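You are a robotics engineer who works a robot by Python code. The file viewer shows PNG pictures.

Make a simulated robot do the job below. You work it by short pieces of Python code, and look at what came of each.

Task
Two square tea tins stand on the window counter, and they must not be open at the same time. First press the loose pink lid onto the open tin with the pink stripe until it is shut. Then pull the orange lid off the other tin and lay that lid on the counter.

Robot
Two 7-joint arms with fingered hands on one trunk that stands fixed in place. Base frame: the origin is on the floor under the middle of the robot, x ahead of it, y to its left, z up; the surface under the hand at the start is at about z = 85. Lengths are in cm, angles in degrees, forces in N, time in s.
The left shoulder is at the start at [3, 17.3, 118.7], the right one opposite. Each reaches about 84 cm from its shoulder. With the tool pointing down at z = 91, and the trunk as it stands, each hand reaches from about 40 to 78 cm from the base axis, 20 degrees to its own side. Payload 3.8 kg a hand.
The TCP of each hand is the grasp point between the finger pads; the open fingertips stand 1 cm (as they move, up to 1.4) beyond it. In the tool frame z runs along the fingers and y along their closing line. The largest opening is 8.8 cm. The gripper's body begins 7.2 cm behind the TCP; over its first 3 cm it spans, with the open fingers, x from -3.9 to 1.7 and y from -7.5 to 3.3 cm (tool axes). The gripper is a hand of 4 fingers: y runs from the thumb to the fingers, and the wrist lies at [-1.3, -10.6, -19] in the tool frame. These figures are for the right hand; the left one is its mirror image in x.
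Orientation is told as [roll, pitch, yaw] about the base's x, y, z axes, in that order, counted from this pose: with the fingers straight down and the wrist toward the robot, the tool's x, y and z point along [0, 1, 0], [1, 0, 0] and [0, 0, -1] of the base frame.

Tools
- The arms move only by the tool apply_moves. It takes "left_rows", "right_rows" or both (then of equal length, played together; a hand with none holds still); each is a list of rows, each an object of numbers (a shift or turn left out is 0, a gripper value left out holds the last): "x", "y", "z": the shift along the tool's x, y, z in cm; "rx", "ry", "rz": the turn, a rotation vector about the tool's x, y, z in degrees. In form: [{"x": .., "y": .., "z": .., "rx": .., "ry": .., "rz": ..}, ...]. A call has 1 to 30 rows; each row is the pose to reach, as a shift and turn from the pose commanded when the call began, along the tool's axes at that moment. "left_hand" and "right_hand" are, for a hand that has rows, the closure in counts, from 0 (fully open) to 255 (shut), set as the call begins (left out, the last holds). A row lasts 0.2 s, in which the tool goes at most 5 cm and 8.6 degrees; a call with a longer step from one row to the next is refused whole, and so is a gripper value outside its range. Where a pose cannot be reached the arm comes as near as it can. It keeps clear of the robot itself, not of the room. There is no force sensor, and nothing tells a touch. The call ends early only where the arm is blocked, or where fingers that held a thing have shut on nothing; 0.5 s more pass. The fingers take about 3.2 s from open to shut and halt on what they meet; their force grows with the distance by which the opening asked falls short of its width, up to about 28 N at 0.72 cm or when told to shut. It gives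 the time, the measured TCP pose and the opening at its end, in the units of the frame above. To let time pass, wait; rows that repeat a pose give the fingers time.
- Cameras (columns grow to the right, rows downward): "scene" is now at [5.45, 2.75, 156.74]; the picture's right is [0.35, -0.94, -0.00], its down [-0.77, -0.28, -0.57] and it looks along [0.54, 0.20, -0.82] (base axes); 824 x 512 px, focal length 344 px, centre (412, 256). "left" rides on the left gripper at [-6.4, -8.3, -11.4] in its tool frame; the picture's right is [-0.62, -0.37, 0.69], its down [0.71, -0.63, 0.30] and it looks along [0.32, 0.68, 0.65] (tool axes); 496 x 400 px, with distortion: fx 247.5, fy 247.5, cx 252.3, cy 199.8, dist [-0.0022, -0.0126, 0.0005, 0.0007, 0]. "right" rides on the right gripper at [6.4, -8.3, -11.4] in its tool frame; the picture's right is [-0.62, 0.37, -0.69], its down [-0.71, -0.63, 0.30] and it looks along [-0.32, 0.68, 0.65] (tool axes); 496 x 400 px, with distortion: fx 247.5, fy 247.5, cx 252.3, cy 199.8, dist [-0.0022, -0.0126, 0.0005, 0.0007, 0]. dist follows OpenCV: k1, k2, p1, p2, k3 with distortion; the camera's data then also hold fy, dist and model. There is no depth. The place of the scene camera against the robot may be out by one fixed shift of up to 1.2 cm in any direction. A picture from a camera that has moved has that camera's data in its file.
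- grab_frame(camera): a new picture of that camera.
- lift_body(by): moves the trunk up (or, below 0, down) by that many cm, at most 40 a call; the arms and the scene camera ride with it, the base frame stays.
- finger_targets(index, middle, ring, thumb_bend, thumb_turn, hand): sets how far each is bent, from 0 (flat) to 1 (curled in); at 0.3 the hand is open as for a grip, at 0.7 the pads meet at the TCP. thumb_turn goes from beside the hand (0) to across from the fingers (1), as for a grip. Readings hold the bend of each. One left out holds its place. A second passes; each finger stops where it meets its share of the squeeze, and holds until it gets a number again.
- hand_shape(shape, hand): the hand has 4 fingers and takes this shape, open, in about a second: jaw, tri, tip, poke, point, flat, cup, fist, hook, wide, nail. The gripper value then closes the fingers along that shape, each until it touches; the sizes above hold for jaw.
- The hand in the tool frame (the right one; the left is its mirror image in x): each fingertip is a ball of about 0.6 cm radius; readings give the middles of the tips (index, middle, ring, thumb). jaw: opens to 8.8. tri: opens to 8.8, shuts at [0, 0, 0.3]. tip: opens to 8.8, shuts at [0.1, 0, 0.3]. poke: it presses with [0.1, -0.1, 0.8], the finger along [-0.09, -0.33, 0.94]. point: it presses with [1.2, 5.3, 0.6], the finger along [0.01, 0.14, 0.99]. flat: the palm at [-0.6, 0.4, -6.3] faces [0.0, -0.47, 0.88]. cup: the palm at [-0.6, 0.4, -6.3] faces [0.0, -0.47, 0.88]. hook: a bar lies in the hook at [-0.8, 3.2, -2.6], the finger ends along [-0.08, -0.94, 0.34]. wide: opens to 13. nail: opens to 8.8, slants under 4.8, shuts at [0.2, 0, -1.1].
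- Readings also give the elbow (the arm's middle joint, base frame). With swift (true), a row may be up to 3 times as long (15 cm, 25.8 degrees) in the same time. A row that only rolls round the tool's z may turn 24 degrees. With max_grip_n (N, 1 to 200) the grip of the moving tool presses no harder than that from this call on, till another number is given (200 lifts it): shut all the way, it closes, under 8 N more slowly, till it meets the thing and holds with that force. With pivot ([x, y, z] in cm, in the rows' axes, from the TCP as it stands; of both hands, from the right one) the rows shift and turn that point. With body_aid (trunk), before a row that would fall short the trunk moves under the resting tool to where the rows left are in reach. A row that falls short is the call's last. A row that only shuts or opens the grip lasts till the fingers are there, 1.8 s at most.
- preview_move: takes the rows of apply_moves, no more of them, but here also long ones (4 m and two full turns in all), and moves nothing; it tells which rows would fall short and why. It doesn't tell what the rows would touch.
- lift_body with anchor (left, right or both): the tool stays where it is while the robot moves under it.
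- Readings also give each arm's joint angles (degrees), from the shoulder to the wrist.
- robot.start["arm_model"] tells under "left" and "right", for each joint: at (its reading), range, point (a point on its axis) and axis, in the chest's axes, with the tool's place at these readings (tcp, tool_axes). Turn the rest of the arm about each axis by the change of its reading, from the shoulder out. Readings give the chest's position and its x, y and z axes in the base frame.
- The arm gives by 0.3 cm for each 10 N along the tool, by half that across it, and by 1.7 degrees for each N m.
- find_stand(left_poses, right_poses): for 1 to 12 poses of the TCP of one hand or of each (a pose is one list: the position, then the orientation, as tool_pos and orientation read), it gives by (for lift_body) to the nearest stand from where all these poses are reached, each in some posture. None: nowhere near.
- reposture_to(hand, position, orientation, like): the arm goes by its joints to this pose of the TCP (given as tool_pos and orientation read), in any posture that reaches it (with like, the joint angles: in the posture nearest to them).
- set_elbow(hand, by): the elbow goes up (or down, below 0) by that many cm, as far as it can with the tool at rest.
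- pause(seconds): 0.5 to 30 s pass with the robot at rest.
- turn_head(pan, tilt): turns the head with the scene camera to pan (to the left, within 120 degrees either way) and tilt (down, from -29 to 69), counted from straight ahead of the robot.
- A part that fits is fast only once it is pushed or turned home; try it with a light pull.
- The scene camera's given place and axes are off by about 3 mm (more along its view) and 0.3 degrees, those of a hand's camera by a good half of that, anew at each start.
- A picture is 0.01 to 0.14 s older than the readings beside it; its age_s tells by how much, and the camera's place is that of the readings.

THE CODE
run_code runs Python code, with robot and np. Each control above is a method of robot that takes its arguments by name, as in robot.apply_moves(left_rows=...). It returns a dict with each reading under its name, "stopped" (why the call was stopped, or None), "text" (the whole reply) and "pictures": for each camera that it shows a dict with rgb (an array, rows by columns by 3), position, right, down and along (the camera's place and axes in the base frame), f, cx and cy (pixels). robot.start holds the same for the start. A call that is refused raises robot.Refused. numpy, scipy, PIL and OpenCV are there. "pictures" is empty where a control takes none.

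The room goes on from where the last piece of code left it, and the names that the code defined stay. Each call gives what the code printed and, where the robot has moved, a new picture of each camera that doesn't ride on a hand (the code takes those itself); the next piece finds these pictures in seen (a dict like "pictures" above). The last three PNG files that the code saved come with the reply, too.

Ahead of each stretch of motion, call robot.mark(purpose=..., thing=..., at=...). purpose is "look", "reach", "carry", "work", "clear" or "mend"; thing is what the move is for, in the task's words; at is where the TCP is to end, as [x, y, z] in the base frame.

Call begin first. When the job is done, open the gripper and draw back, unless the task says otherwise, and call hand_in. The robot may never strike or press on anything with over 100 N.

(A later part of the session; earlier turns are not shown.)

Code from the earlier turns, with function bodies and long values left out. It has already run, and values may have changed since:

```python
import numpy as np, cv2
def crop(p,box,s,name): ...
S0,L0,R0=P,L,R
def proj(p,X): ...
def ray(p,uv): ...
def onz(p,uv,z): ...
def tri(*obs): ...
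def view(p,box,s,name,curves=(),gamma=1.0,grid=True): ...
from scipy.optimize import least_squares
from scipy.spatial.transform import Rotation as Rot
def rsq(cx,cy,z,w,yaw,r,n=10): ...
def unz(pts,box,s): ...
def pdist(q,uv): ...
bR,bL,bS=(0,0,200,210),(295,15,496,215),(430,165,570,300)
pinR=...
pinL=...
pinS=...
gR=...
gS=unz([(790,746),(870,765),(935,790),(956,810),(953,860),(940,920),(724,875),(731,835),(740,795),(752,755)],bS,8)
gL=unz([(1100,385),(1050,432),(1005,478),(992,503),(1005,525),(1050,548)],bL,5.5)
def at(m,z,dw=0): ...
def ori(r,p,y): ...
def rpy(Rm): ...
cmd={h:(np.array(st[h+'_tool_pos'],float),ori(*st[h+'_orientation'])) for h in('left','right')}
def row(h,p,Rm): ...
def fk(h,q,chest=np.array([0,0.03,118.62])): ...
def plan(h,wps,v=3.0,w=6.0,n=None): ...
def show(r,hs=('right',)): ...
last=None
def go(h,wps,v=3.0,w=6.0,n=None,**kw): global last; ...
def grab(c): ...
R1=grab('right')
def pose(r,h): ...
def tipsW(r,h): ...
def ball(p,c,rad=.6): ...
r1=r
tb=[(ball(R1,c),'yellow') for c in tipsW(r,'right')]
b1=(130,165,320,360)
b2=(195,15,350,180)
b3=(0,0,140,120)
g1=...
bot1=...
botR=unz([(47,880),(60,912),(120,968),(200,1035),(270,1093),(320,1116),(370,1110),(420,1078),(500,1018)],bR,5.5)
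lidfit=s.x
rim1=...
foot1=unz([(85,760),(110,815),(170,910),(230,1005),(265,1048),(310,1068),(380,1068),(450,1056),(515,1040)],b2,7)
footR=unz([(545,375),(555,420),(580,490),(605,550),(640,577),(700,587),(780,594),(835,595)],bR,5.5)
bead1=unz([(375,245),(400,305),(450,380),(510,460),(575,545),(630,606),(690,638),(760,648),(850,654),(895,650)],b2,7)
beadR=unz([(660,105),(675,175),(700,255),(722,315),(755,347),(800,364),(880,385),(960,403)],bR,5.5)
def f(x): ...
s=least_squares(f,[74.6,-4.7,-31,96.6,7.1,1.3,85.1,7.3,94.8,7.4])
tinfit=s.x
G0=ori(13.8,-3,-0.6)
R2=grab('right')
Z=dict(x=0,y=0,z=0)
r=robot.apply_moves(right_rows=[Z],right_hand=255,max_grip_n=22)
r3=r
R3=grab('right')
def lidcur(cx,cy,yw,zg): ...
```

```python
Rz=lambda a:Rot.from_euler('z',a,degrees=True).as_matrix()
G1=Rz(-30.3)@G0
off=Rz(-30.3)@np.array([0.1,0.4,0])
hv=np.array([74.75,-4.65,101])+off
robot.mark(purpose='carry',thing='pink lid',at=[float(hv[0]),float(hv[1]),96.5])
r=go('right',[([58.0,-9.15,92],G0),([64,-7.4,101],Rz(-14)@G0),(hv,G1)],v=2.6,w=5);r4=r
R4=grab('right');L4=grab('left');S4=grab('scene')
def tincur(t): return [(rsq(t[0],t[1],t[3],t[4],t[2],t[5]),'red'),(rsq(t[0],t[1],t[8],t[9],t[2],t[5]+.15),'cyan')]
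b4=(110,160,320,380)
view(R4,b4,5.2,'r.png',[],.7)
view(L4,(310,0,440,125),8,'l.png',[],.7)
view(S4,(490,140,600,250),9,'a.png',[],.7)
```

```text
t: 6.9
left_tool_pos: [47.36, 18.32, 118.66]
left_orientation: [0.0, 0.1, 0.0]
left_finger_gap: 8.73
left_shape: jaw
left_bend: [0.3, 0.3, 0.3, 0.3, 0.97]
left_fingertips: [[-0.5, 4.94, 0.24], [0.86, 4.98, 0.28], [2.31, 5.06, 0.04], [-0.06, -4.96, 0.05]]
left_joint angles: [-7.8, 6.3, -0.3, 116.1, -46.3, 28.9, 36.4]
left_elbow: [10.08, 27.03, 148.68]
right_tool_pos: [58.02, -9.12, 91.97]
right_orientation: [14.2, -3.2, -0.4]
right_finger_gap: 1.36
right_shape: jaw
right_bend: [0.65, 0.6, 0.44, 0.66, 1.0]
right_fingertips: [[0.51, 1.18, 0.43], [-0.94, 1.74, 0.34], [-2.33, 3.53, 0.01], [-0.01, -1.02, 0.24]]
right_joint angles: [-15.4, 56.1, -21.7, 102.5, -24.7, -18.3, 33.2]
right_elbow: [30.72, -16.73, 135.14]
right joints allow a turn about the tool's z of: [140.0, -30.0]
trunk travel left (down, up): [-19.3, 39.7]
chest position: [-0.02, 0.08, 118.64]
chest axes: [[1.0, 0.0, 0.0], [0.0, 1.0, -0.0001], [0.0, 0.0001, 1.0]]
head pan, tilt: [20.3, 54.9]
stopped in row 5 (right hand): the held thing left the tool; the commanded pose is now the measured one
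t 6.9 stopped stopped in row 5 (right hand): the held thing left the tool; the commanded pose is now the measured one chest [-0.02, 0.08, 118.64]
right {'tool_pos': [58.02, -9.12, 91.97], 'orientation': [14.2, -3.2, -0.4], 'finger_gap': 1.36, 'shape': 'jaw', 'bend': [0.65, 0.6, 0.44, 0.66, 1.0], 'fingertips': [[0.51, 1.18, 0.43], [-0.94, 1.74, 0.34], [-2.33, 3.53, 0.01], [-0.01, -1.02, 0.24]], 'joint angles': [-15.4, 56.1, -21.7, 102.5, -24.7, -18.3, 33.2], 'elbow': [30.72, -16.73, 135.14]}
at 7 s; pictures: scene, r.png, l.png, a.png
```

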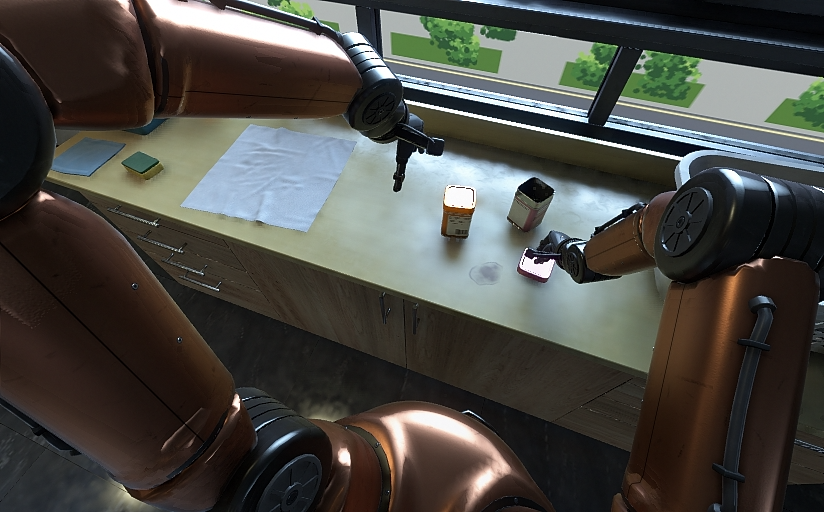

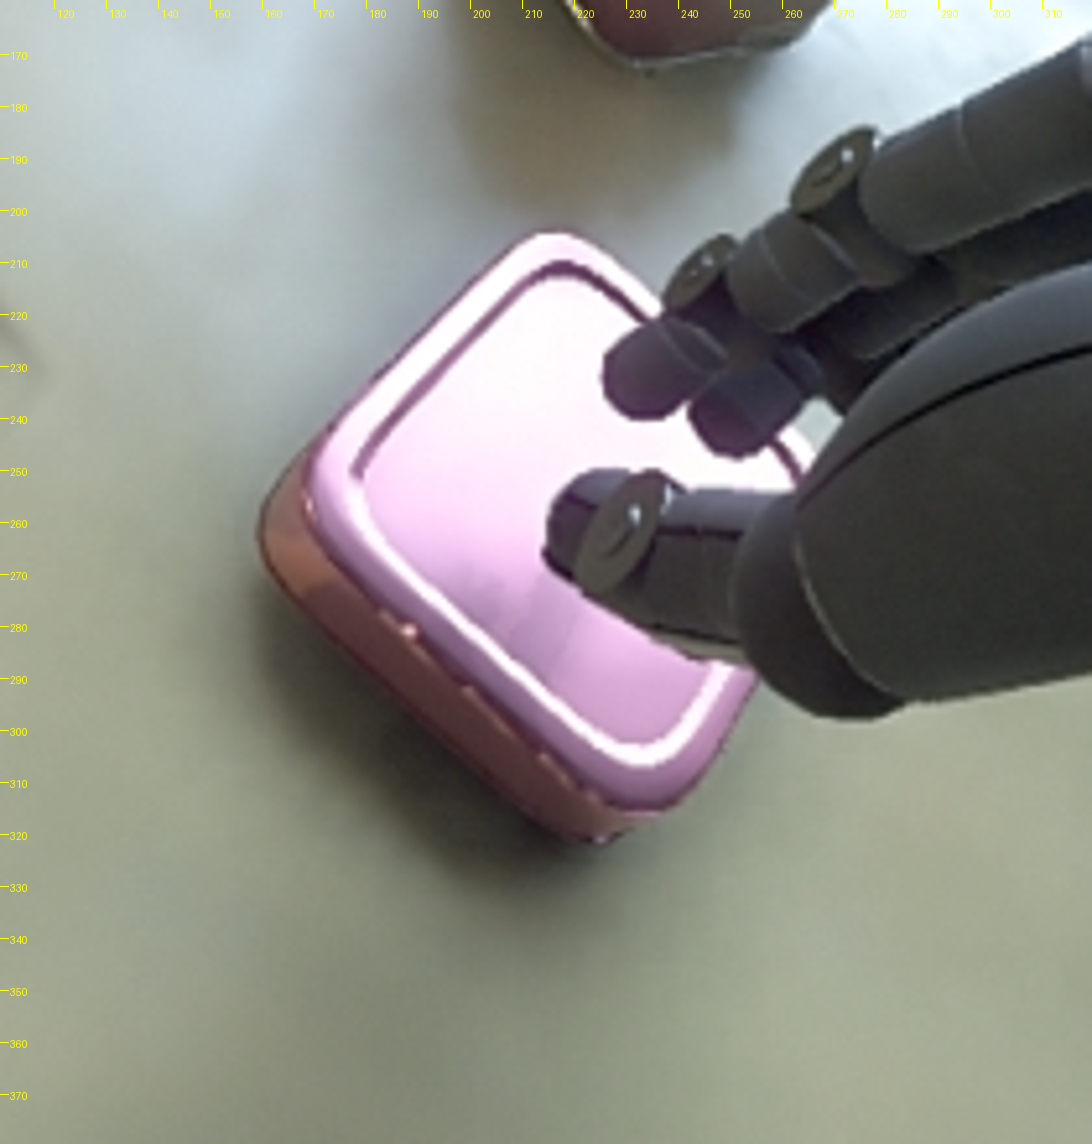

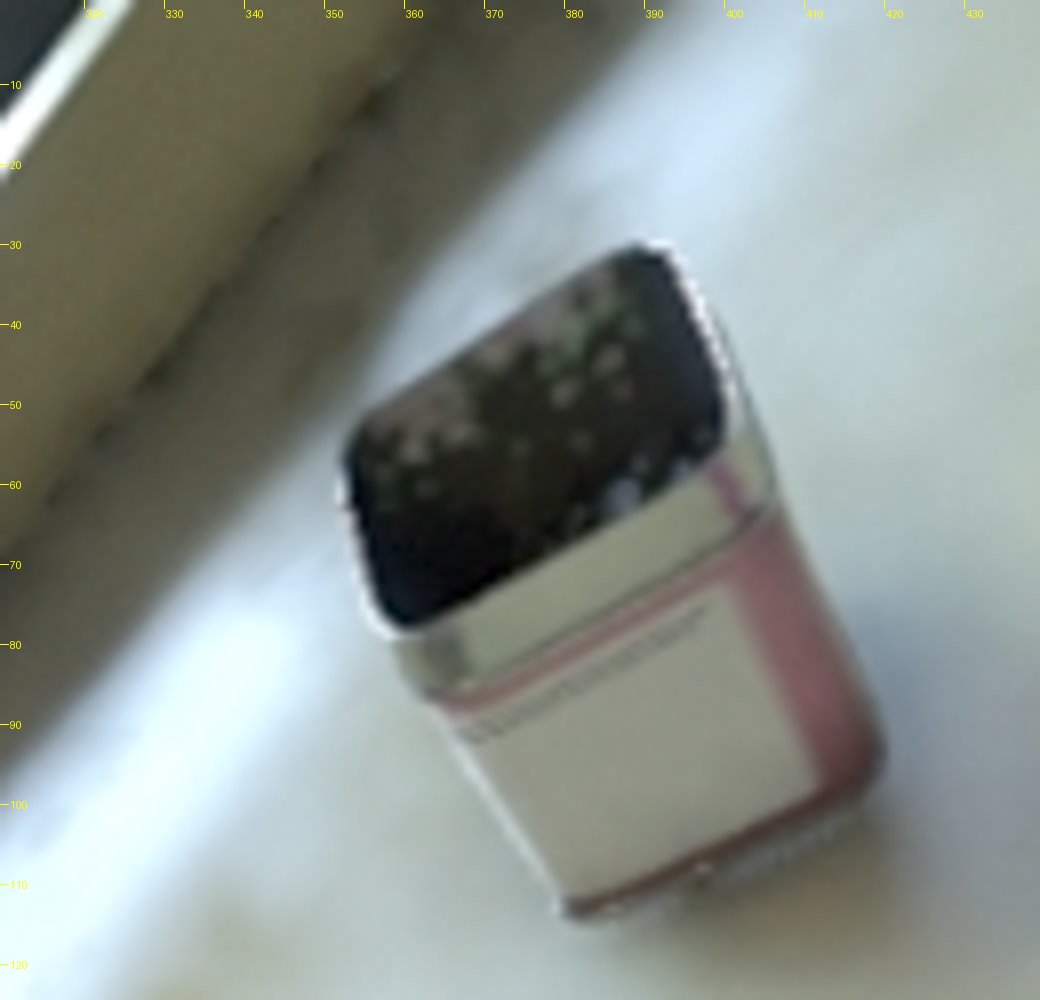

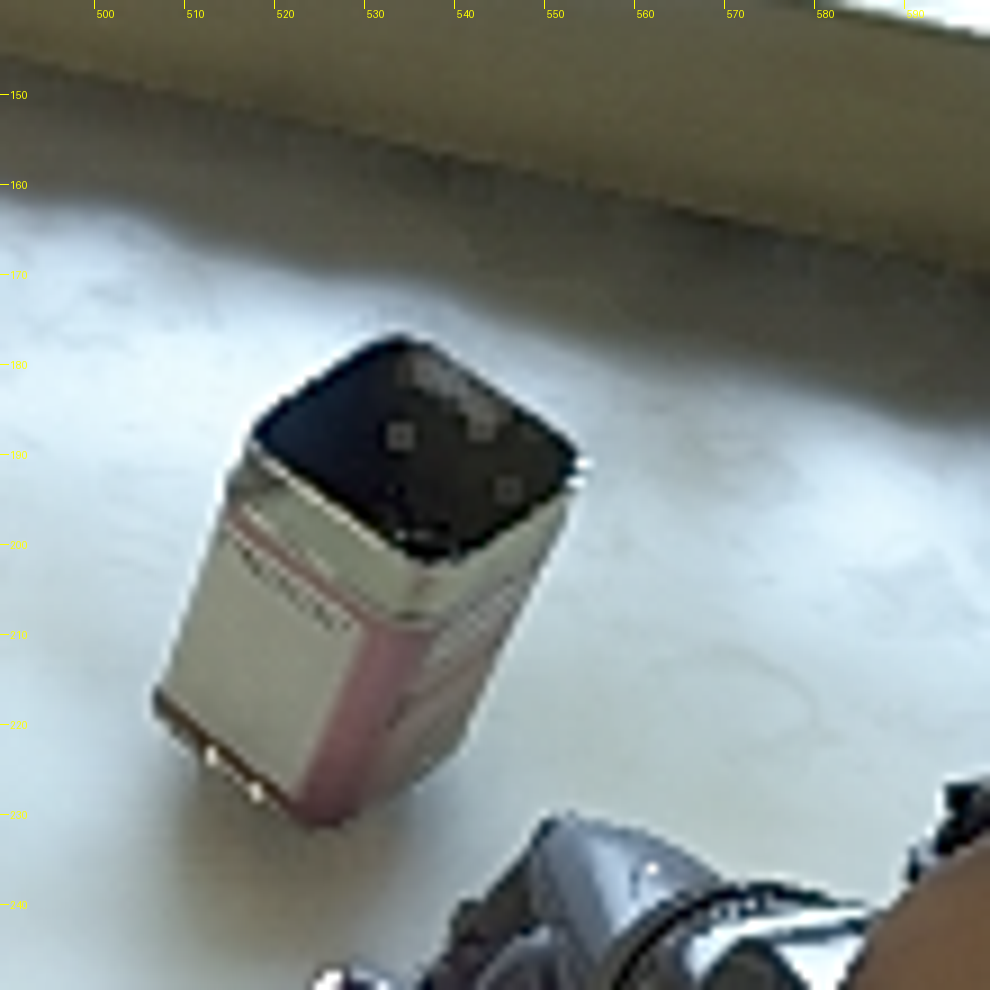

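```python
cmd['right']=pose(r4,'right')
bb=(130,130,360,380)
g2=unz([(222,485),(235,455),(270,405),(320,335),(365,278),(395,262),(425,272),(470,303),(540,358),(605,408),(225,530),(250,570),(300,608),(355,648),(500,743),(535,755),(562,750)],bb,4)
bot2=unz([(117,560),(125,595),(150,632),(200,675),(240,703),(130,515),(170,455),(230,375),(290,295),(430,820),(480,840)],bb,4)
g4=unz([(358,472),(372,445),(420,392),(480,327),(525,282),(560,266),(595,279),(640,315),(775,445),(797,472),(357,505),(378,550),(430,600),(500,661),(570,722),(610,750),(645,756),(680,738),(715,680)],b4,5.2)
bot4=unz([(257,530),(268,570),(300,612),(380,684),(460,755),(540,823),(580,842),(275,485),(310,443)],b4,5.2)
def adj(p,e):
    M=np.c_[p['right'],p['down'],p['along']];q=dict(p);q['position']=p['position']+M@e[:3]
    M2=M@Rot.from_rotvec(e[3:],degrees=True).as_matrix();q['right'],q['down'],q['along']=M2.T;return q
def f(x,full=False):
    cx,cy,yw,zg,wg,rg,zb,wb,rb=x[:9];c4=x[9:12];t=x[12:22];m=x[22:28];e=x[28:52].reshape(4,6);mL=x[52:58];mS=x[58:64]
    A,Bq,C,D=[adj(p,m+ee) for p,ee in zip((R0,R1,R2,R4),e)];Lq=adj(L0,mL);Sq=adj(S0,mS)
    G=rsq(cx,cy,zg,wg,yw,rg);Bt=rsq(cx,cy,zb,wb,yw,rb);G4=rsq(c4[0],c4[1],zg,wg,c4[2],rg);B4=rsq(c4[0],c4[1],zb,wb,c4[2],rb)
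    T=rsq(t[0],t[1],t[3],t[4],t[2],t[5]);F=rsq(t[0],t[1],t[6],t[7],t[2],t[5]+(t[7]-t[4])/2);Dd=rsq(t[0],t[1],t[8],t[9],t[2],t[5]+(t[9]-t[4])/2)
    res=[pdist(proj(A,G),gR),pdist(proj(Bq,G),g1),pdist(proj(C,G),g2),pdist(proj(D,G4),g4),pdist(proj(A,Bt),botR),pdist(proj(Bq,Bt),bot1),pdist(proj(C,Bt),bot2),pdist(proj(D,B4),bot4),
     pdist(proj(A,T),pinR),pdist(proj(Bq,T),rim1),pdist(proj(A,F),footR),pdist(proj(Bq,F),foot1),pdist(proj(A,Dd),beadR),pdist(proj(Bq,Dd),bead1),pdist(proj(Lq,T),pinL),pdist(proj(Lq,G),gL),pdist(proj(Sq,T),pinS),pdist(proj(Sq,G),gS)]
    if full: return res
    sg=lambda a,b:np.array([a]*3+[b]*3)
    return np.r_[np.concatenate(res)/.6,m/sg(.2,.2),(e/sg(.04,.08)).ravel(),mL/sg(.2,.2),mS/sg(.6,.3)]
s=least_squares(f,np.r_[lidfit,59.5,-9.5,-8,tinfit,np.zeros(42)]);X=s.x
sd=np.sqrt(np.diag(np.linalg.inv(s.jac.T@s.jac)))
print('lid',X[:9],sd[:9]);print('new',X[9:12]);print('tin',X[12:22],sd[12:22]);print('mount',X[22:28],sd[22:28]);print(X[28:52].reshape(4,6));print(X[52:58],X[58:64])
print([round(float(np.sqrt(np.mean(a**2))),2) for a in f(X,True)])
mR=X[22:28]
q=adj(R3,mR);view(q,bb,4,'r.png',[(ball(q,c),'yellow') for c in tipsW(r3,'right')],.6)
rr=robot.grab_frame(camera='right');print(rr['text'])
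q=adj(R4,mR);view(q,b4,5,'l.png',[(ball(q,c),'yellow') for c in tipsW(r4,'right')],.6)
```

```text
lid [57.85 -9.78  0.11 86.77  6.34  1.21 85.03  7.71  1.51] [0.17 0.17 0.27 0.21 0.03 0.04 0.22 0.05 0.05]
new [60.39 -9.98 -7.02]
tin [ 75.02  -4.7  -30.67  96.28   7.18   1.33  85.12   7.69  94.35   7.53] [0.2  0.17 0.5  0.19 0.05 0.08 0.24 0.14 0.2  0.08]
mount [ 0.01 -0.08  0.25 -0.08  0.02  0.05] [0.15 0.16 0.17 0.14 0.11 0.12]
[[-0.01  0.01  0.03 -0.03  0.01 -0.06]
 [-0.05 -0.   -0.08  0.03 -0.08  0.05]
 [ 0.06 -0.01  0.06  0.02  0.08  0.02]
 [-0.    0.    0.   -0.02 -0.01 -0.01]]
[-0.11  0.22 -0.13 -0.1  -0.02  0.05] [ 0.2   0.04 -0.18 -0.01  0.07  0.09]
[0.29, 0.42, 0.38, 0.35, 0.24, 0.57, 0.68, 0.33, 0.32, 0.29, 0.26, 0.42, 0.41, 0.34, 0.22, 0.26, 0.26, 0.18]
taken
at 7 s; pictures: r.png, l.png
```

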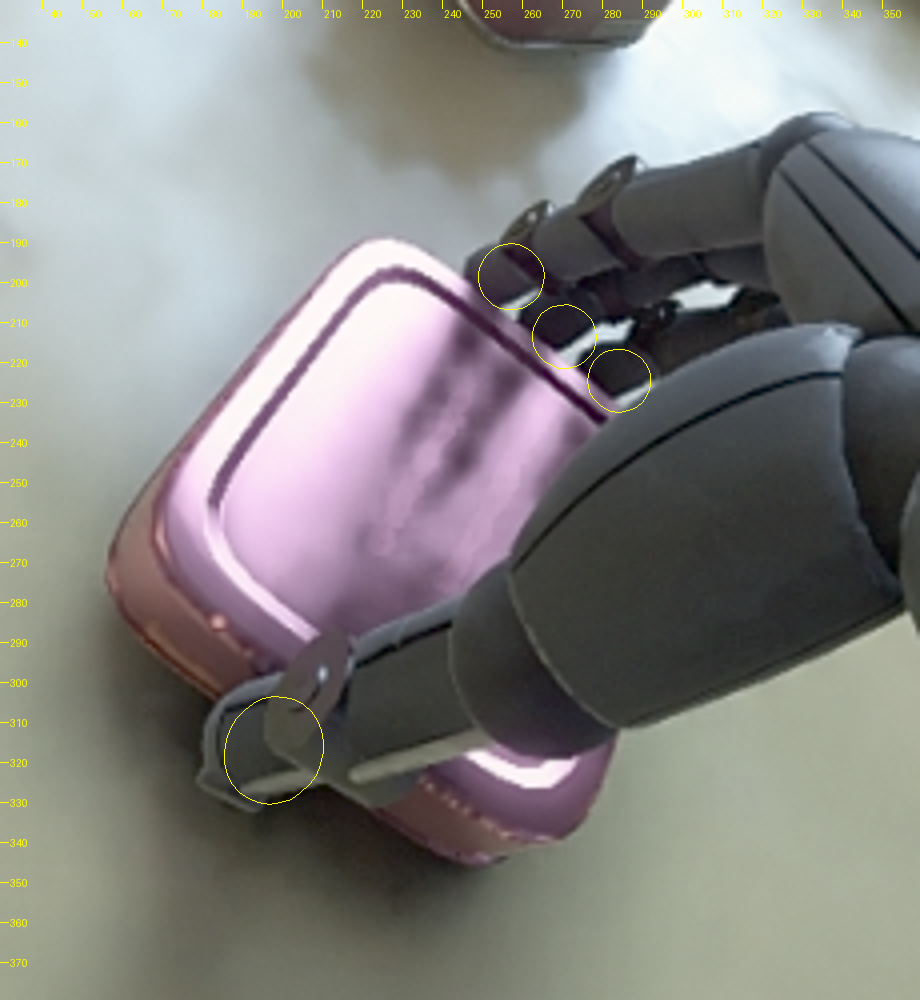

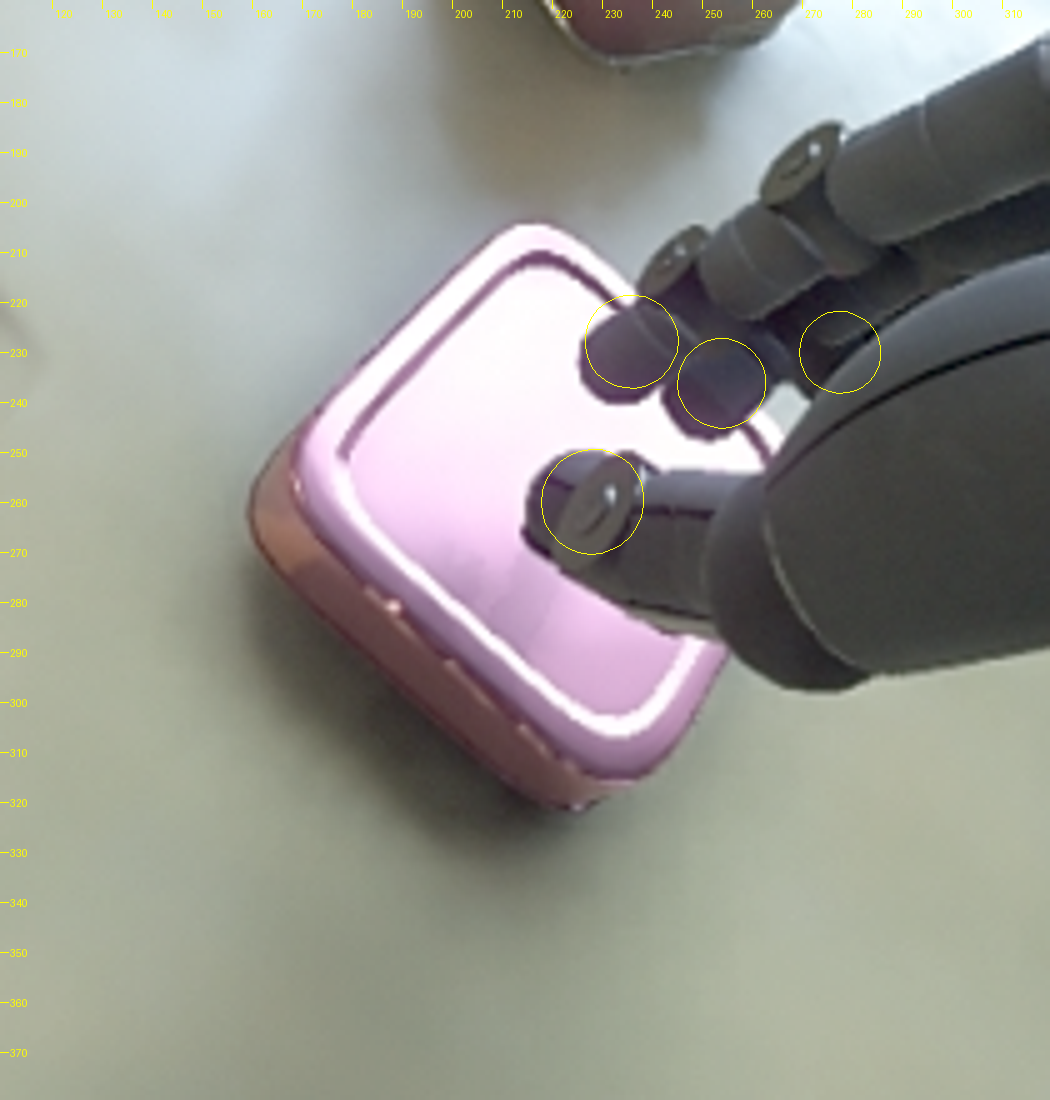

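```python
G0=ori(13.6,-2,-7.2)
gp=np.array([60.35,-9.98,86.12])+Rz(-7)@np.array([0.03,0.5,0])
G1=Rz(-23.7)@G0
tp=np.array([75.0,-4.7,0])+Rz(-30.7)@np.array([0.03,0.5,0])
print(robot.preview_move(right_rows=[row('right',gp,G0),row('right',gp+[2,0,14],G0),row('right',tp+[0,0,100.5],G1),row('right',tp+[0,0,94.5],G1)])['text'])
robot.mark(purpose='mend',thing='pink lid',at=[float(a) for a in gp])
r=go('right',[(gp+[0,0,2.6],G0)],n=12,right_hand=0);r5=r
R5=grab('right');q=adj(R5,mR)
def lidcur(cx,cy,yw,zg): return [(rsq(cx,cy,zg,6.34,yw,1.21),'red'),(rsq(cx,cy,zg-1.74,7.71,yw,1.51),'lime')]
print(tipsW(r,'right'))
view(q,bb,4,'r.png',lidcur(*X[9:12],X[3])+[(ball(q,c),'yellow') for c in tipsW(r,'right')],.7)
```

```text
every row is in reach
right fingertips at the last pose, as now bent (base frame): [[76.1, -4.2, 94.3], [75.9, -5.7, 94.0], [76.7, -7.8, 94.1], [74.6, -3.9, 94.2]]
t 9.8 stopped None chest [0.01, 0.06, 118.63]
right {'tool_pos': [60.32, -9.55, 88.74], 'orientation': [13.4, -1.9, -7.4], 'finger_gap': 8.32, 'shape': 'jaw', 'bend': [0.3, 0.3, 0.3, 0.33, 0.97], 'fingertips': [[0.48, 4.8, 0.18], [-0.94, 5.09, 0.29], [-2.21, 4.96, 0.05], [0.02, -4.96, 0.1]], 'joint angles': [-17.5, 63.9, -25.4, 95.0, -16.4, -16.3, 35.4], 'elbow': [32.8, -14.02, 131.94]}
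[[ 65.15  -9.66  88.84]
 [ 65.27 -11.05  88.41]
 [ 64.98 -12.31  88.34]
 [ 55.41  -8.87  88.48]]
at 10 s; pictures: scene, r.png
```

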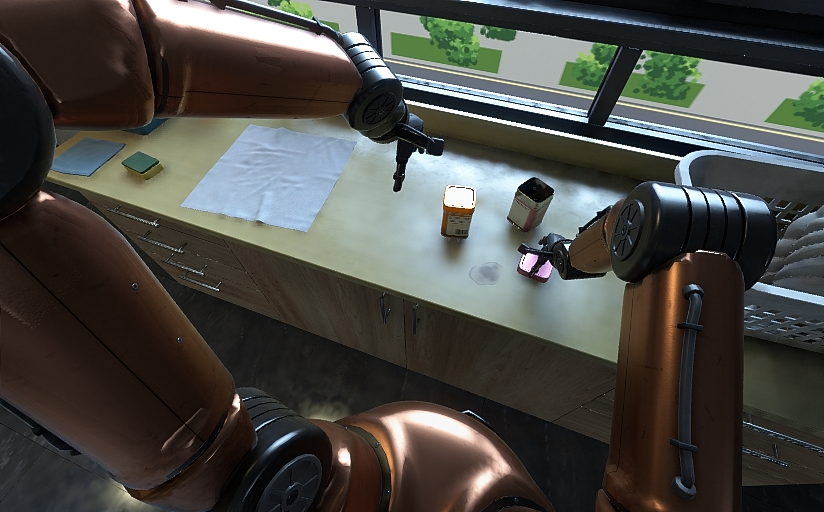

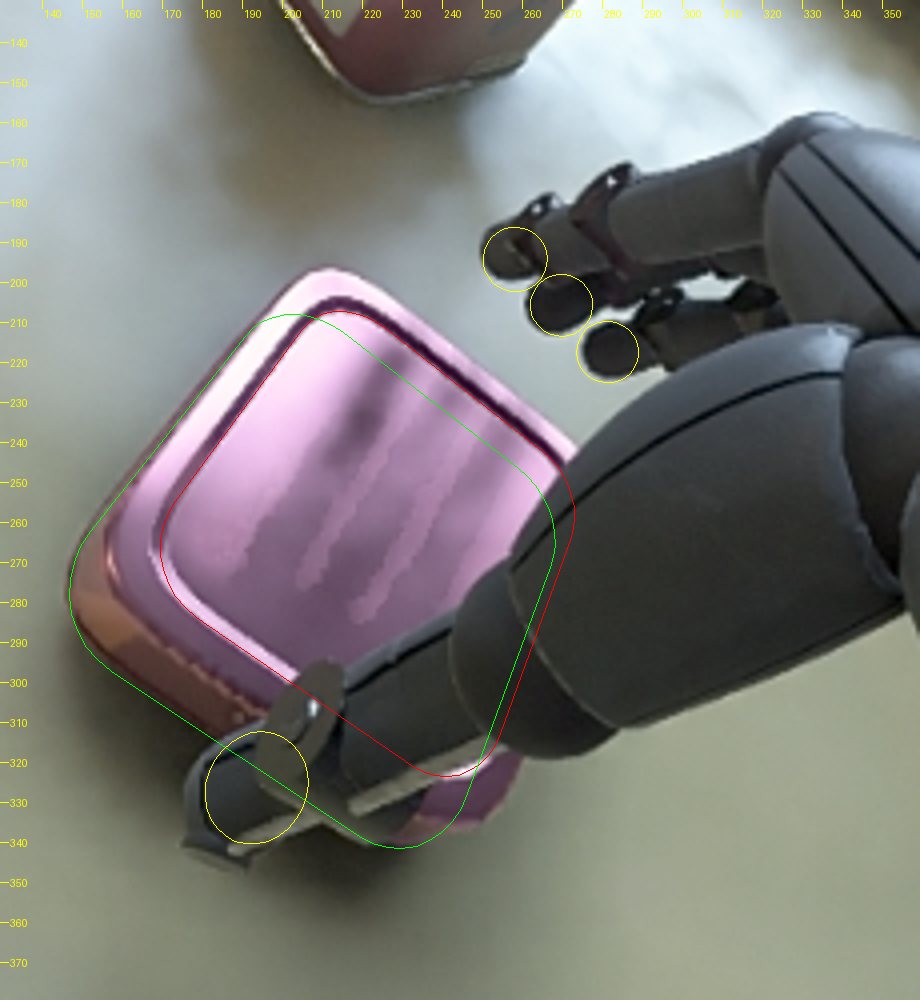

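```python
gp=gp+[0.12,0.03,0]
robot.mark(purpose='reach',thing='pink lid',at=[float(a) for a in gp])
r=go('right',[(gp,G0)],n=4);r6=r;print(tipsW(r,'right'))
R6=grab('right')
r=robot.apply_moves(right_rows=[Z],right_hand=255,max_grip_n=12);show(r);print(tipsW(r,'right'));r7=r
R7=grab('right')
for Rr,nm in((R6,'l.png'),(R7,'r.png')):
    view(adj(Rr,mR),bb,4,nm,lidcur(*X[9:12],X[3]),.7)
```

```text
t 10.9 stopped None chest [-0.0, 0.08, 118.63]
right {'tool_pos': [60.59, -9.57, 86.2], 'orientation': [13.5, -2.2, -7.3], 'finger_gap': 8.32, 'shape': 'jaw', 'bend': [0.3, 0.3, 0.3, 0.33, 0.97], 'fingertips': [[0.48, 4.8, 0.18], [-0.94, 5.09, 0.29], [-2.21, 4.96, 0.05], [0.02, -4.96, 0.1]], 'joint angles': [-16.2, 67.8, -25.2, 92.5, -15.7, -17.9, 35.2], 'elbow': [33.27, -13.92, 129.9]}
[[ 65.41  -9.68  86.32]
 [ 65.55 -11.06  85.89]
 [ 65.26 -12.32  85.83]
 [ 55.68  -8.9   85.92]]
t 12.1 stopped None chest [0.01, 0.07, 118.63]
right {'tool_pos': [60.58, -9.57, 86.21], 'orientation': [13.5, -2.2, -7.3], 'finger_gap': 7.56, 'shape': 'jaw', 'bend': [0.34, 0.34, 0.34, 0.41, 0.98], 'fingertips': [[0.51, 4.6, 0.34], [-0.91, 4.57, 0.32], [-2.27, 4.62, 0.01], [-0.04, -4.39, 0.17]], 'joint angles': [-16.2, 67.8, -25.2, 92.5, -15.7, -17.9, 35.2], 'elbow': [33.27, -13.92, 129.9]}
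[[ 65.22  -9.58  86.18]
 [ 65.03 -10.96  85.86]
 [ 64.9  -12.35  85.85]
 [ 56.24  -9.01  85.87]]
at 12 s; pictures: scene, l.png, r.png
```

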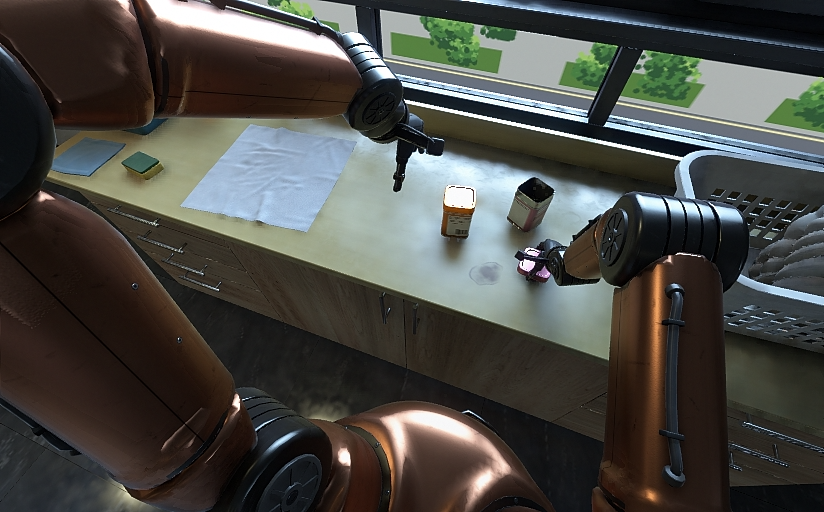

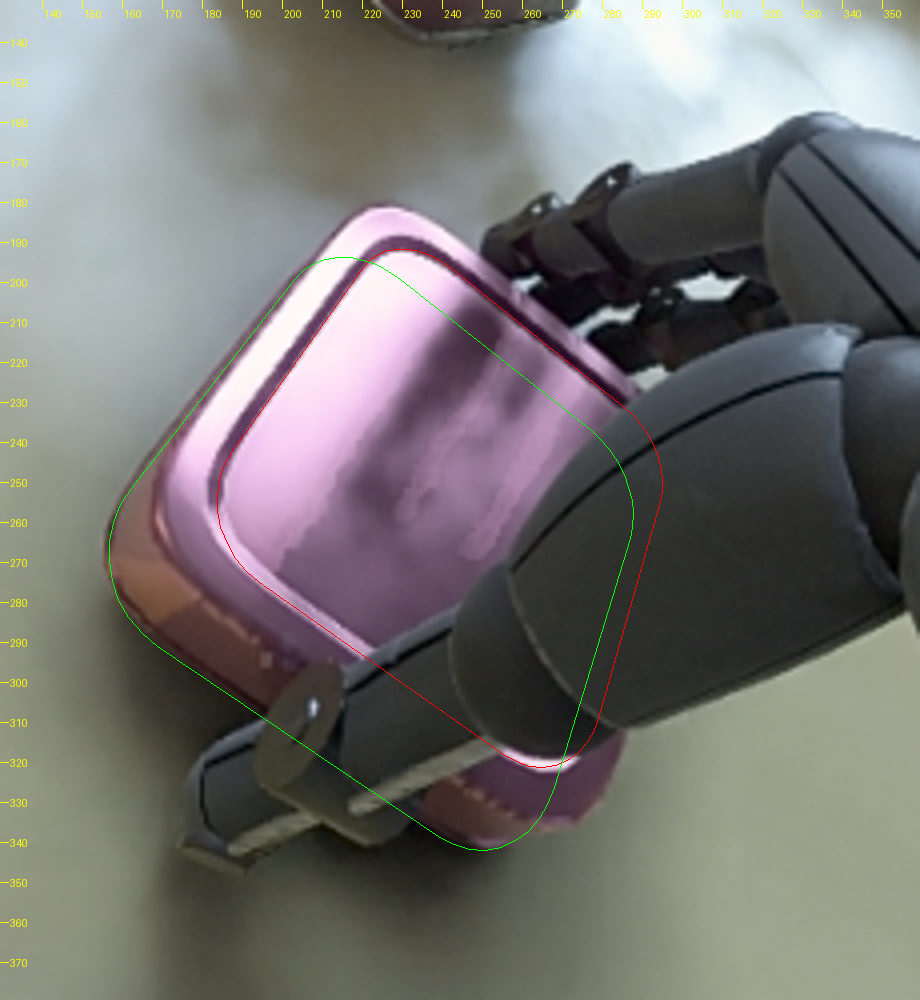

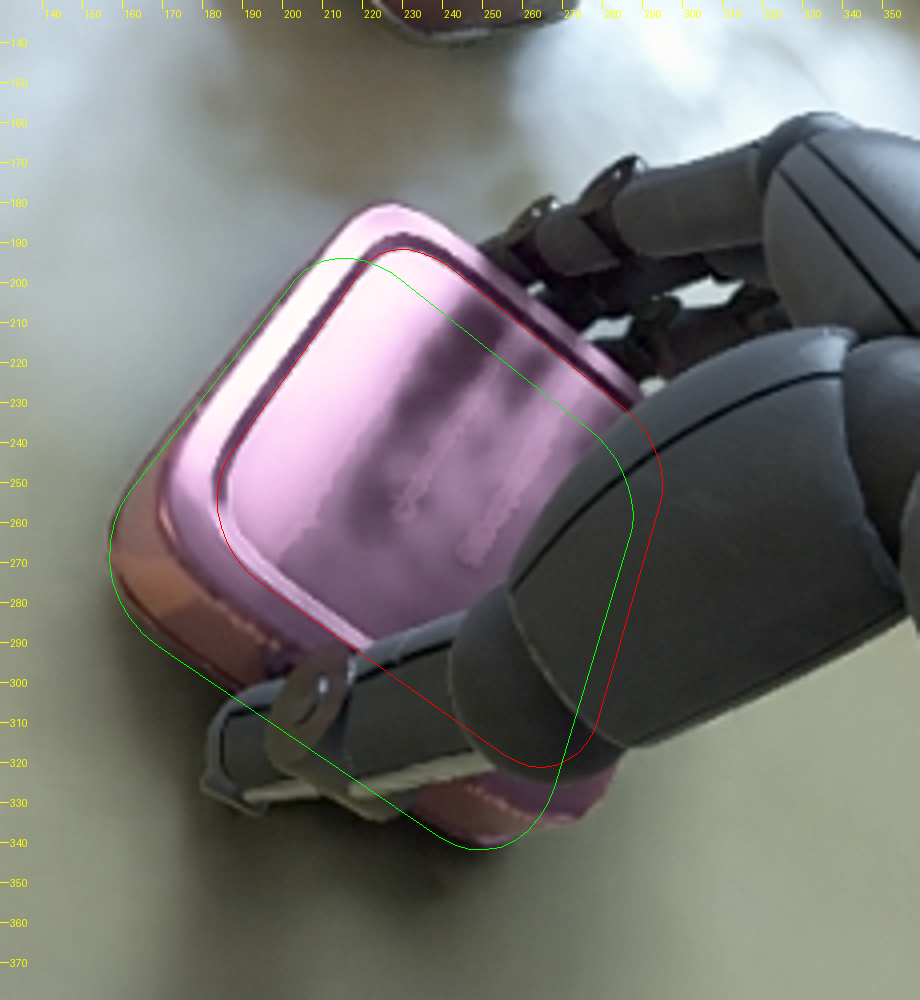

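```python
def go(h,wps,v=3.0,w=6.0,n=None,**kw):
    global last
    rows=plan(h,wps,v,w,n)
    pv=robot.preview_move(**{h+'_rows':rows})['text']
    if not pv.startswith('every row'): print('NOT MOVED',pv);return None
    r=robot.apply_moves(**{h+'_rows':rows},**kw);last=r
    cmd[h]=(np.array(wps[-1][0],float),wps[-1][1])
    if r['stopped']: cmd[h]=pose(r,h)
    show(r,(h,));return r
hv=tp+[0,0,100.0]
robot.mark(purpose='carry',thing='pink lid',at=[float(hv[0]),float(hv[1]),95.8])
r=go('right',[(gp+[.2,0,5],G0),([64,-8,99.5],Rz(-10)@G0),(hv,G1)],v=2.2,w=5);r8=r
R8=grab('right');L8=grab('left');S8=grab('scene')
b4=(110,160,320,380)
view(R8,b4,5.2,'r.png',[],.7)
view(L8,(310,0,440,125),8,'l.png',[],.7)
view(S8,(490,140,600,250),9,'a.png',[],.7)
```

```text
t 16.2 stopped None chest [0.02, 0.08, 118.63]
right {'tool_pos': [75.26, -4.48, 100.01], 'orientation': [13.9, -1.9, -30.7], 'finger_gap': 7.63, 'shape': 'jaw', 'bend': [0.34, 0.34, 0.34, 0.4, 0.98], 'fingertips': [[0.51, 4.6, 0.34], [-0.91, 4.57, 0.32], [-2.36, 4.59, 0.09], [-0.04, -4.39, 0.17]], 'joint angles': [-23.6, 82.3, -42.2, 36.3, 1.0, 34.5, 55.1], 'elbow': [33.47, -7.84, 123.96]}
at 16 s; pictures: scene, r.png, l.png, a.png
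```

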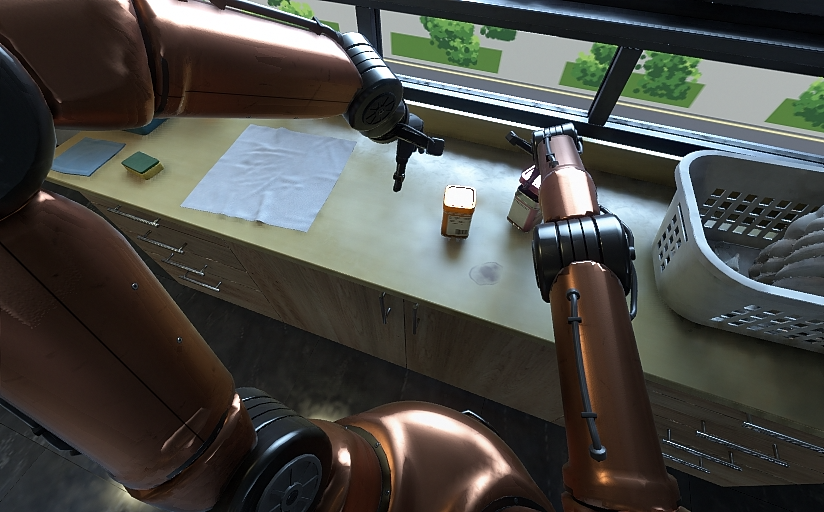

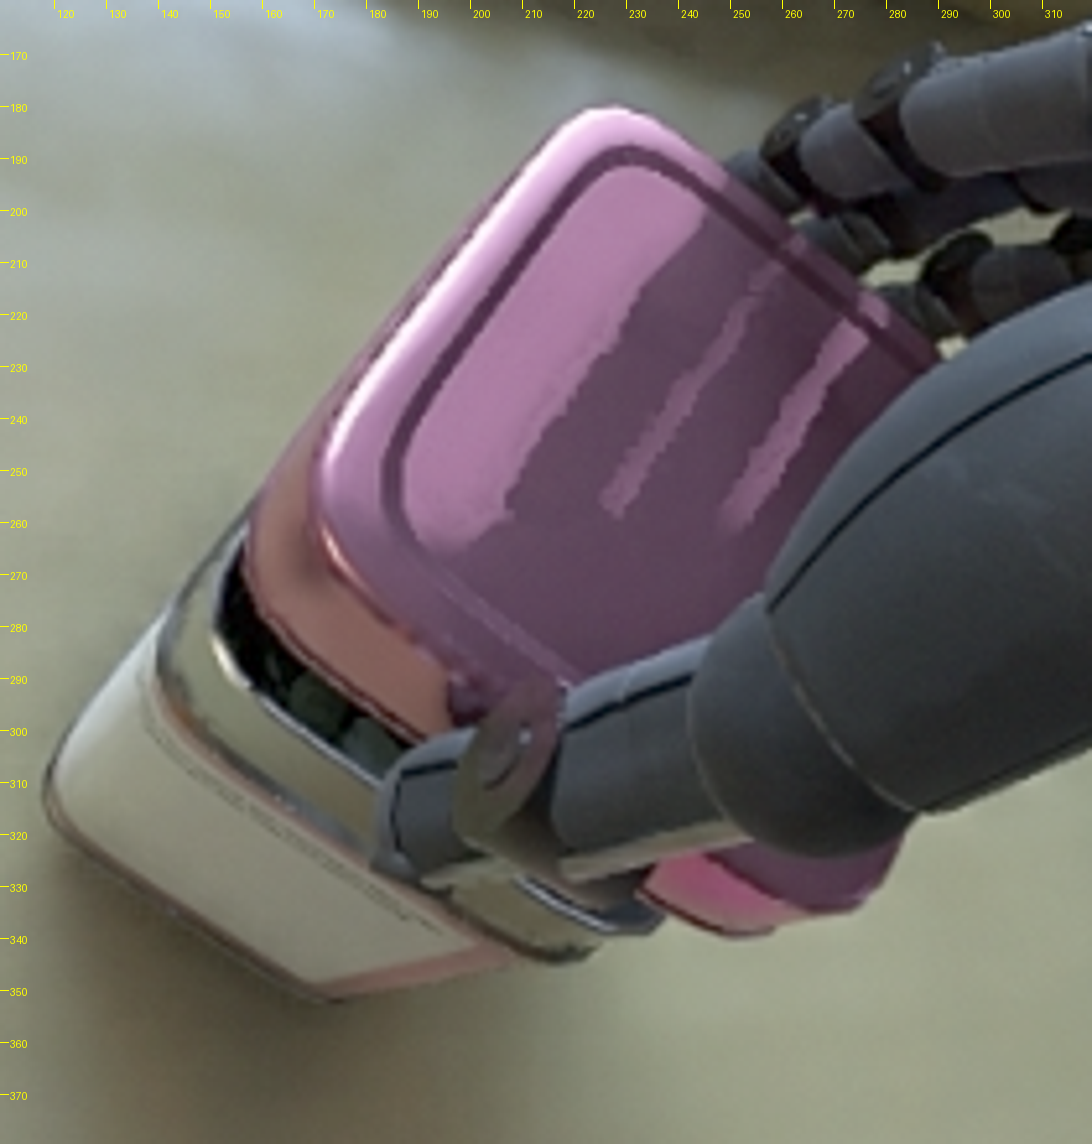

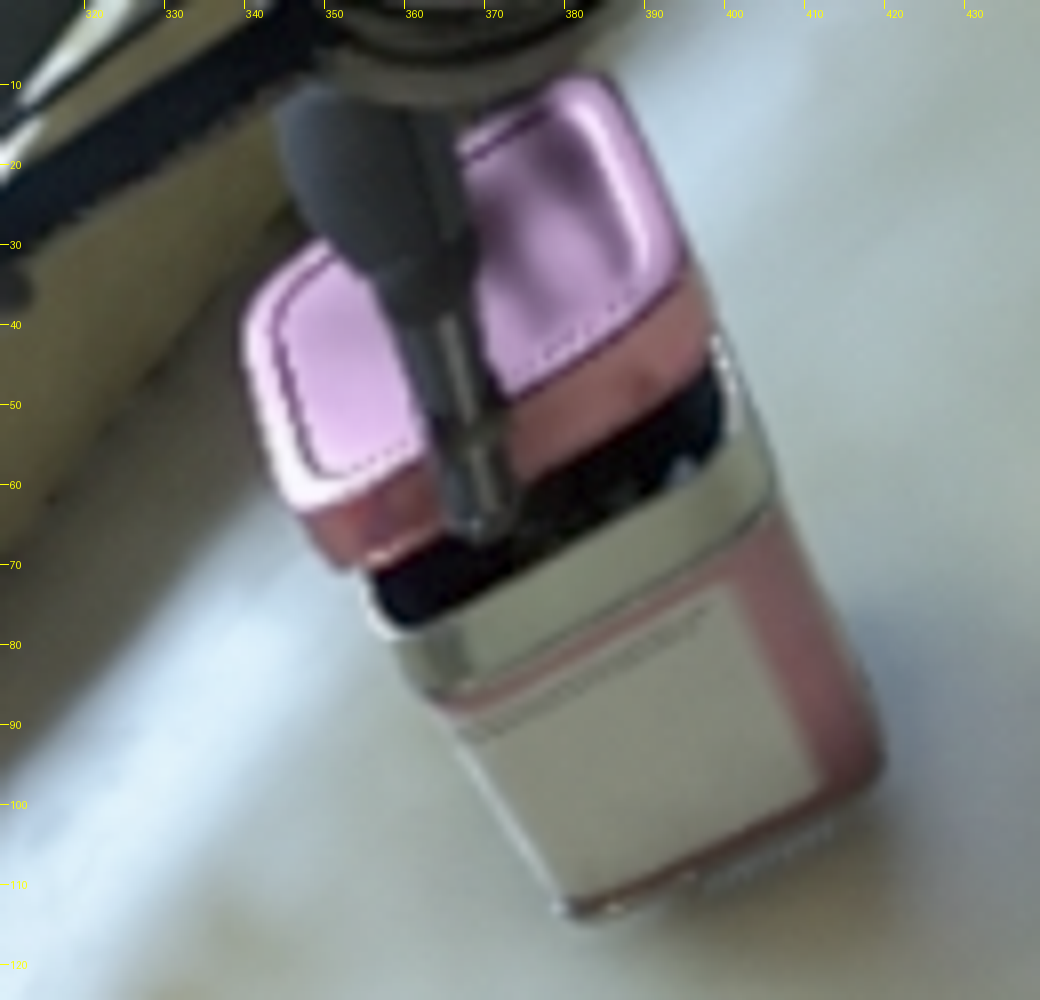

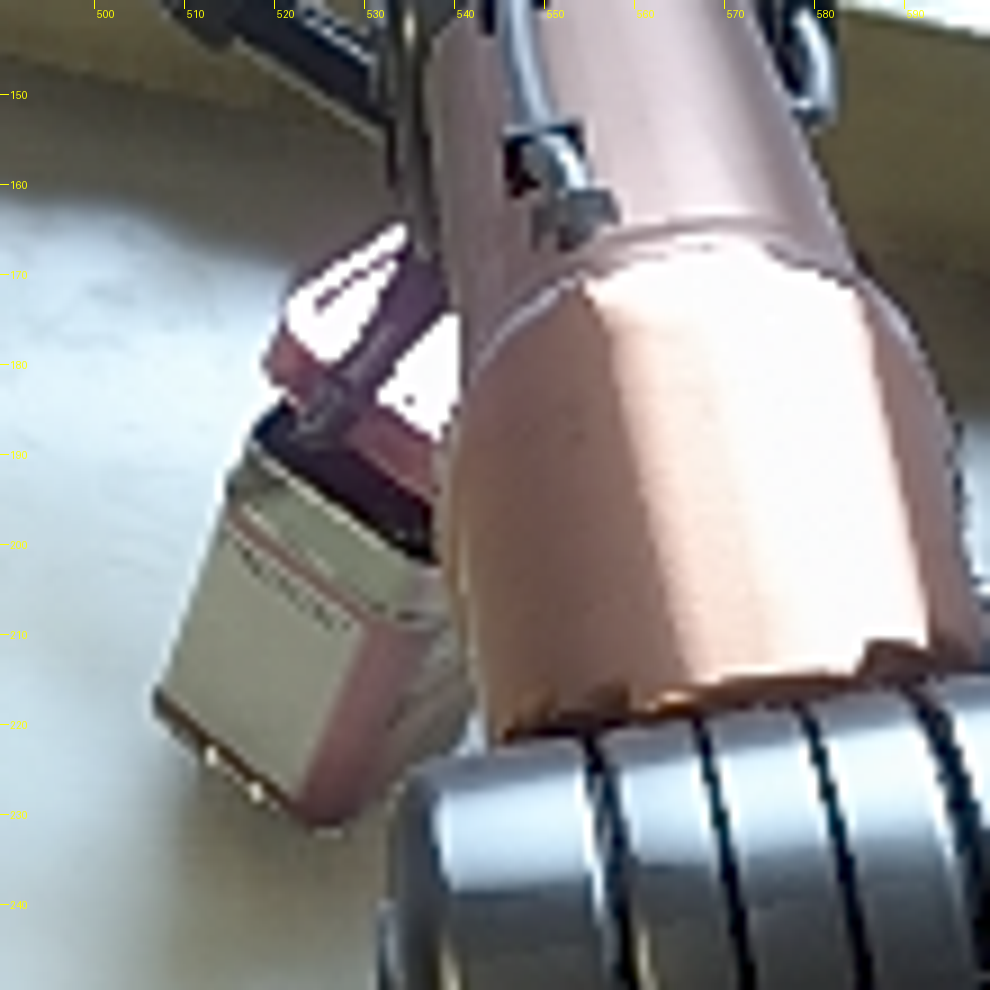

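```python
g8=unz([(628,155),(665,170),(720,213),(790,268),(860,323),(915,365),(590,175),(545,230),(490,302),(435,377),(400,435),(391,480),(405,528),(440,572),(500,620),(560,668)],b4,5.2)
bot8=unz([(243,560),(252,597),(280,635),(340,688),(400,738),(255,510),(300,440),(360,360),(420,282),(640,895),(690,925),(735,938),(770,932)],b4,5.2)
rim8=unz([(215,610),(225,570),(218,650),(240,682),(290,718),(340,755),(372,780),(525,884),(570,912),(610,929),(650,928)],b4,5.2)
bead8=unz([(160,665),(178,710),(230,758),(290,805),(350,848),(470,918),(520,950),(560,958),(170,615),(205,565)],b4,5.2)
foot8=unz([(42,795),(55,830),(110,875),(190,928),(270,980),(330,1004),(55,752)],b4,5.2)
bl8=(310,0,440,125)
gL8=unz([(470,158),(510,134),(548,114),(330,258),(295,290),(279,330),(290,390),(305,445),(330,474),(370,465),(400,447),(540,370),(590,338),(625,300),(635,240),(612,175),(590,120)],bl8,8)
botL8=unz([(345,572),(400,557),(430,538),(540,480),(600,443),(660,405),(705,368)],bl8,8)
rimL8=unz([(368,595),(385,628),(410,633),(460,613),(540,568),(620,520),(690,476),(722,440),(727,400)],bl8,8)
beadL8=unz([(440,698),(480,688),(560,644),(640,596),(720,546),(765,505)],bl8,8)
g6=unz([(402,242),(435,256),(490,296),(560,348),(620,395),(365,262),(320,318),(270,388),(230,447),(213,490),(222,535),(250,568),(310,612),(365,652),(510,752),(545,765),(572,760)],bb,4)
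bot6=unz([(104,550),(113,590),(150,635),(210,682),(120,505),(170,432),(240,340),(440,826),(485,845)],bb,4)
g5=unz([(340,302),(375,317),(430,358),(500,412),(555,455),(305,318),(260,375),(210,442),(175,492),(155,550),(175,595),(230,637),(285,675),(455,773),(485,762)],bb,4)
bot5=unz([(68,590),(78,628),(110,665),(170,708),(85,540),(140,465),(200,385),(360,840),(400,850)],bb,4)
def place(C,p6): return C@Rot.from_euler('xyz',p6[3:],degrees=True).as_matrix().T+p6[:3]
def f(x,full=False):
    cx,cy,yw,zg,wg,rg,zb,wb,rb=x[:9];c4=x[9:12];t=x[12:22];m=x[22:28];mL=x[28:34];mS=x[34:40];l8=x[40:46];eL=x[46:52];e=x[52:].reshape(-1,6)
    A,Bq,C,D,E5,E6,E8=[adj(p,m+ee) for p,ee in zip((R0,R1,R2,R4,R5,R6,R8),e)];Lq=adj(L0,mL);Sq=adj(S0,mS);Lq8=adj(L8,mL+eL)
    G=rsq(cx,cy,zg,wg,yw,rg);Bt=rsq(cx,cy,zb,wb,yw,rb);G4=rsq(c4[0],c4[1],zg,wg,c4[2],rg);B4=rsq(c4[0],c4[1],zb,wb,c4[2],rb)
    G8=place(rsq(0,0,zg-zb,wg,0,rg),l8);B8=place(rsq(0,0,0,wb,0,rb),l8)
    T=rsq(t[0],t[1],t[3],t[4],t[2],t[5]);F=rsq(t[0],t[1],t[6],t[7],t[2],t[5]+(t[7]-t[4])/2);Dd=rsq(t[0],t[1],t[8],t[9],t[2],t[5]+(t[9]-t[4])/2)
    ob=[(A,G,gR),(Bq,G,g1),(C,G,g2),(D,G4,g4),(E5,G4,g5),(E6,G4,g6),(A,Bt,botR),(Bq,Bt,bot1),(C,Bt,bot2),(D,B4,bot4),(E5,B4,bot5),(E6,B4,bot6),(A,T,pinR),(Bq,T,rim1),(A,F,footR),(Bq,F,foot1),(A,Dd,beadR),(Bq,Dd,bead1),(Lq,T,pinL),(Lq,G,gL),(Sq,T,pinS),(Sq,G,gS),(E8,G8,g8),(E8,B8,bot8),(E8,T,rim8),(E8,Dd,bead8),(E8,F,foot8),(Lq8,G8,gL8),(Lq8,B8,botL8),(Lq8,T,rimL8),(Lq8,Dd,beadL8)]
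    res=[pdist(proj(a,b),c) for a,b,c in ob]
    if full: return res
    sg=lambda a,b:np.array([a]*3+[b]*3)
    return np.r_[np.concatenate(res)/.6,m/sg(.2,.2),(e/sg(.04,.08)).ravel(),eL/sg(.04,.08),mL/sg(.2,.2),mS/sg(.6,.3)]
s=least_squares(f,np.r_[X[:28],X[52:64],75,-4.7,98.8,0,0,-30.7,np.zeros(48)]);Y=s.x
cov=np.linalg.inv(s.jac.T@s.jac);sd=np.sqrt(np.diag(cov))
print('lid',Y[:9]);print('new',Y[9:12]);print('tin',Y[12:22],sd[12:22]);print('mount',Y[22:28],sd[22:28]);print('held lid',Y[40:46],sd[40:46])
print('offset',Y[40:42]-Y[12:14],[np.sqrt(cov[40+i,40+i]+cov[12+i,12+i]-2*cov[40+i,12+i]) for i in(0,1)]);print(Y[52:].reshape(-1,6))
print([round(float(np.sqrt(np.mean(a**2))),2) for a in f(Y,True)])
```

```text
lid [57.89 -9.8   0.15 86.71  6.35  1.18 84.94  7.7   1.46]
new [60.41 -9.94 -6.83]
tin [ 74.99  -4.73 -30.78  96.29   7.17   1.29  85.08   7.52  94.34   7.48] [0.11 0.1  0.28 0.16 0.03 0.04 0.18 0.07 0.16 0.04]
mount [-0.03  0.03  0.32  0.1   0.03  0.14] [0.13 0.12 0.12 0.11 0.1  0.11]
held lid [ 74.99  -4.75  98.61   1.52   0.89 -30.47] [0.11 0.1  0.16 0.44 0.33 0.35]
offset [ 0.01 -0.03] [np.float64(0.029759294597225143), np.float64(0.032741193752865945)]
[[ 0.    0.02  0.02 -0.05  0.03 -0.07]
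 [-0.03 -0.03 -0.11  0.05 -0.04  0.03]
 [ 0.09 -0.04  0.04  0.04  0.11  0.02]
 [-0.01 -0.02 -0.02  0.01 -0.03 -0.01]
 [-0.01  0.03  0.05 -0.02 -0.03 -0.01]
 [-0.01  0.02  0.02 -0.03 -0.01  0.03]
 [-0.03  0.02  0.02 -0.   -0.03  0.03]]
[0.28, 0.47, 0.36, 0.4, 0.48, 0.46, 0.27, 0.56, 0.71, 0.37, 0.74, 0.68, 0.33, 0.32, 0.2, 0.47, 0.36, 0.34, 0.24, 0.29, 0.26, 0.17, 0.52, 0.6, 0.37, 0.52, 0.23, 0.47, 0.5, 0.37, 0.24]
at 16 s; pictures: none, as the robot has not moved
```

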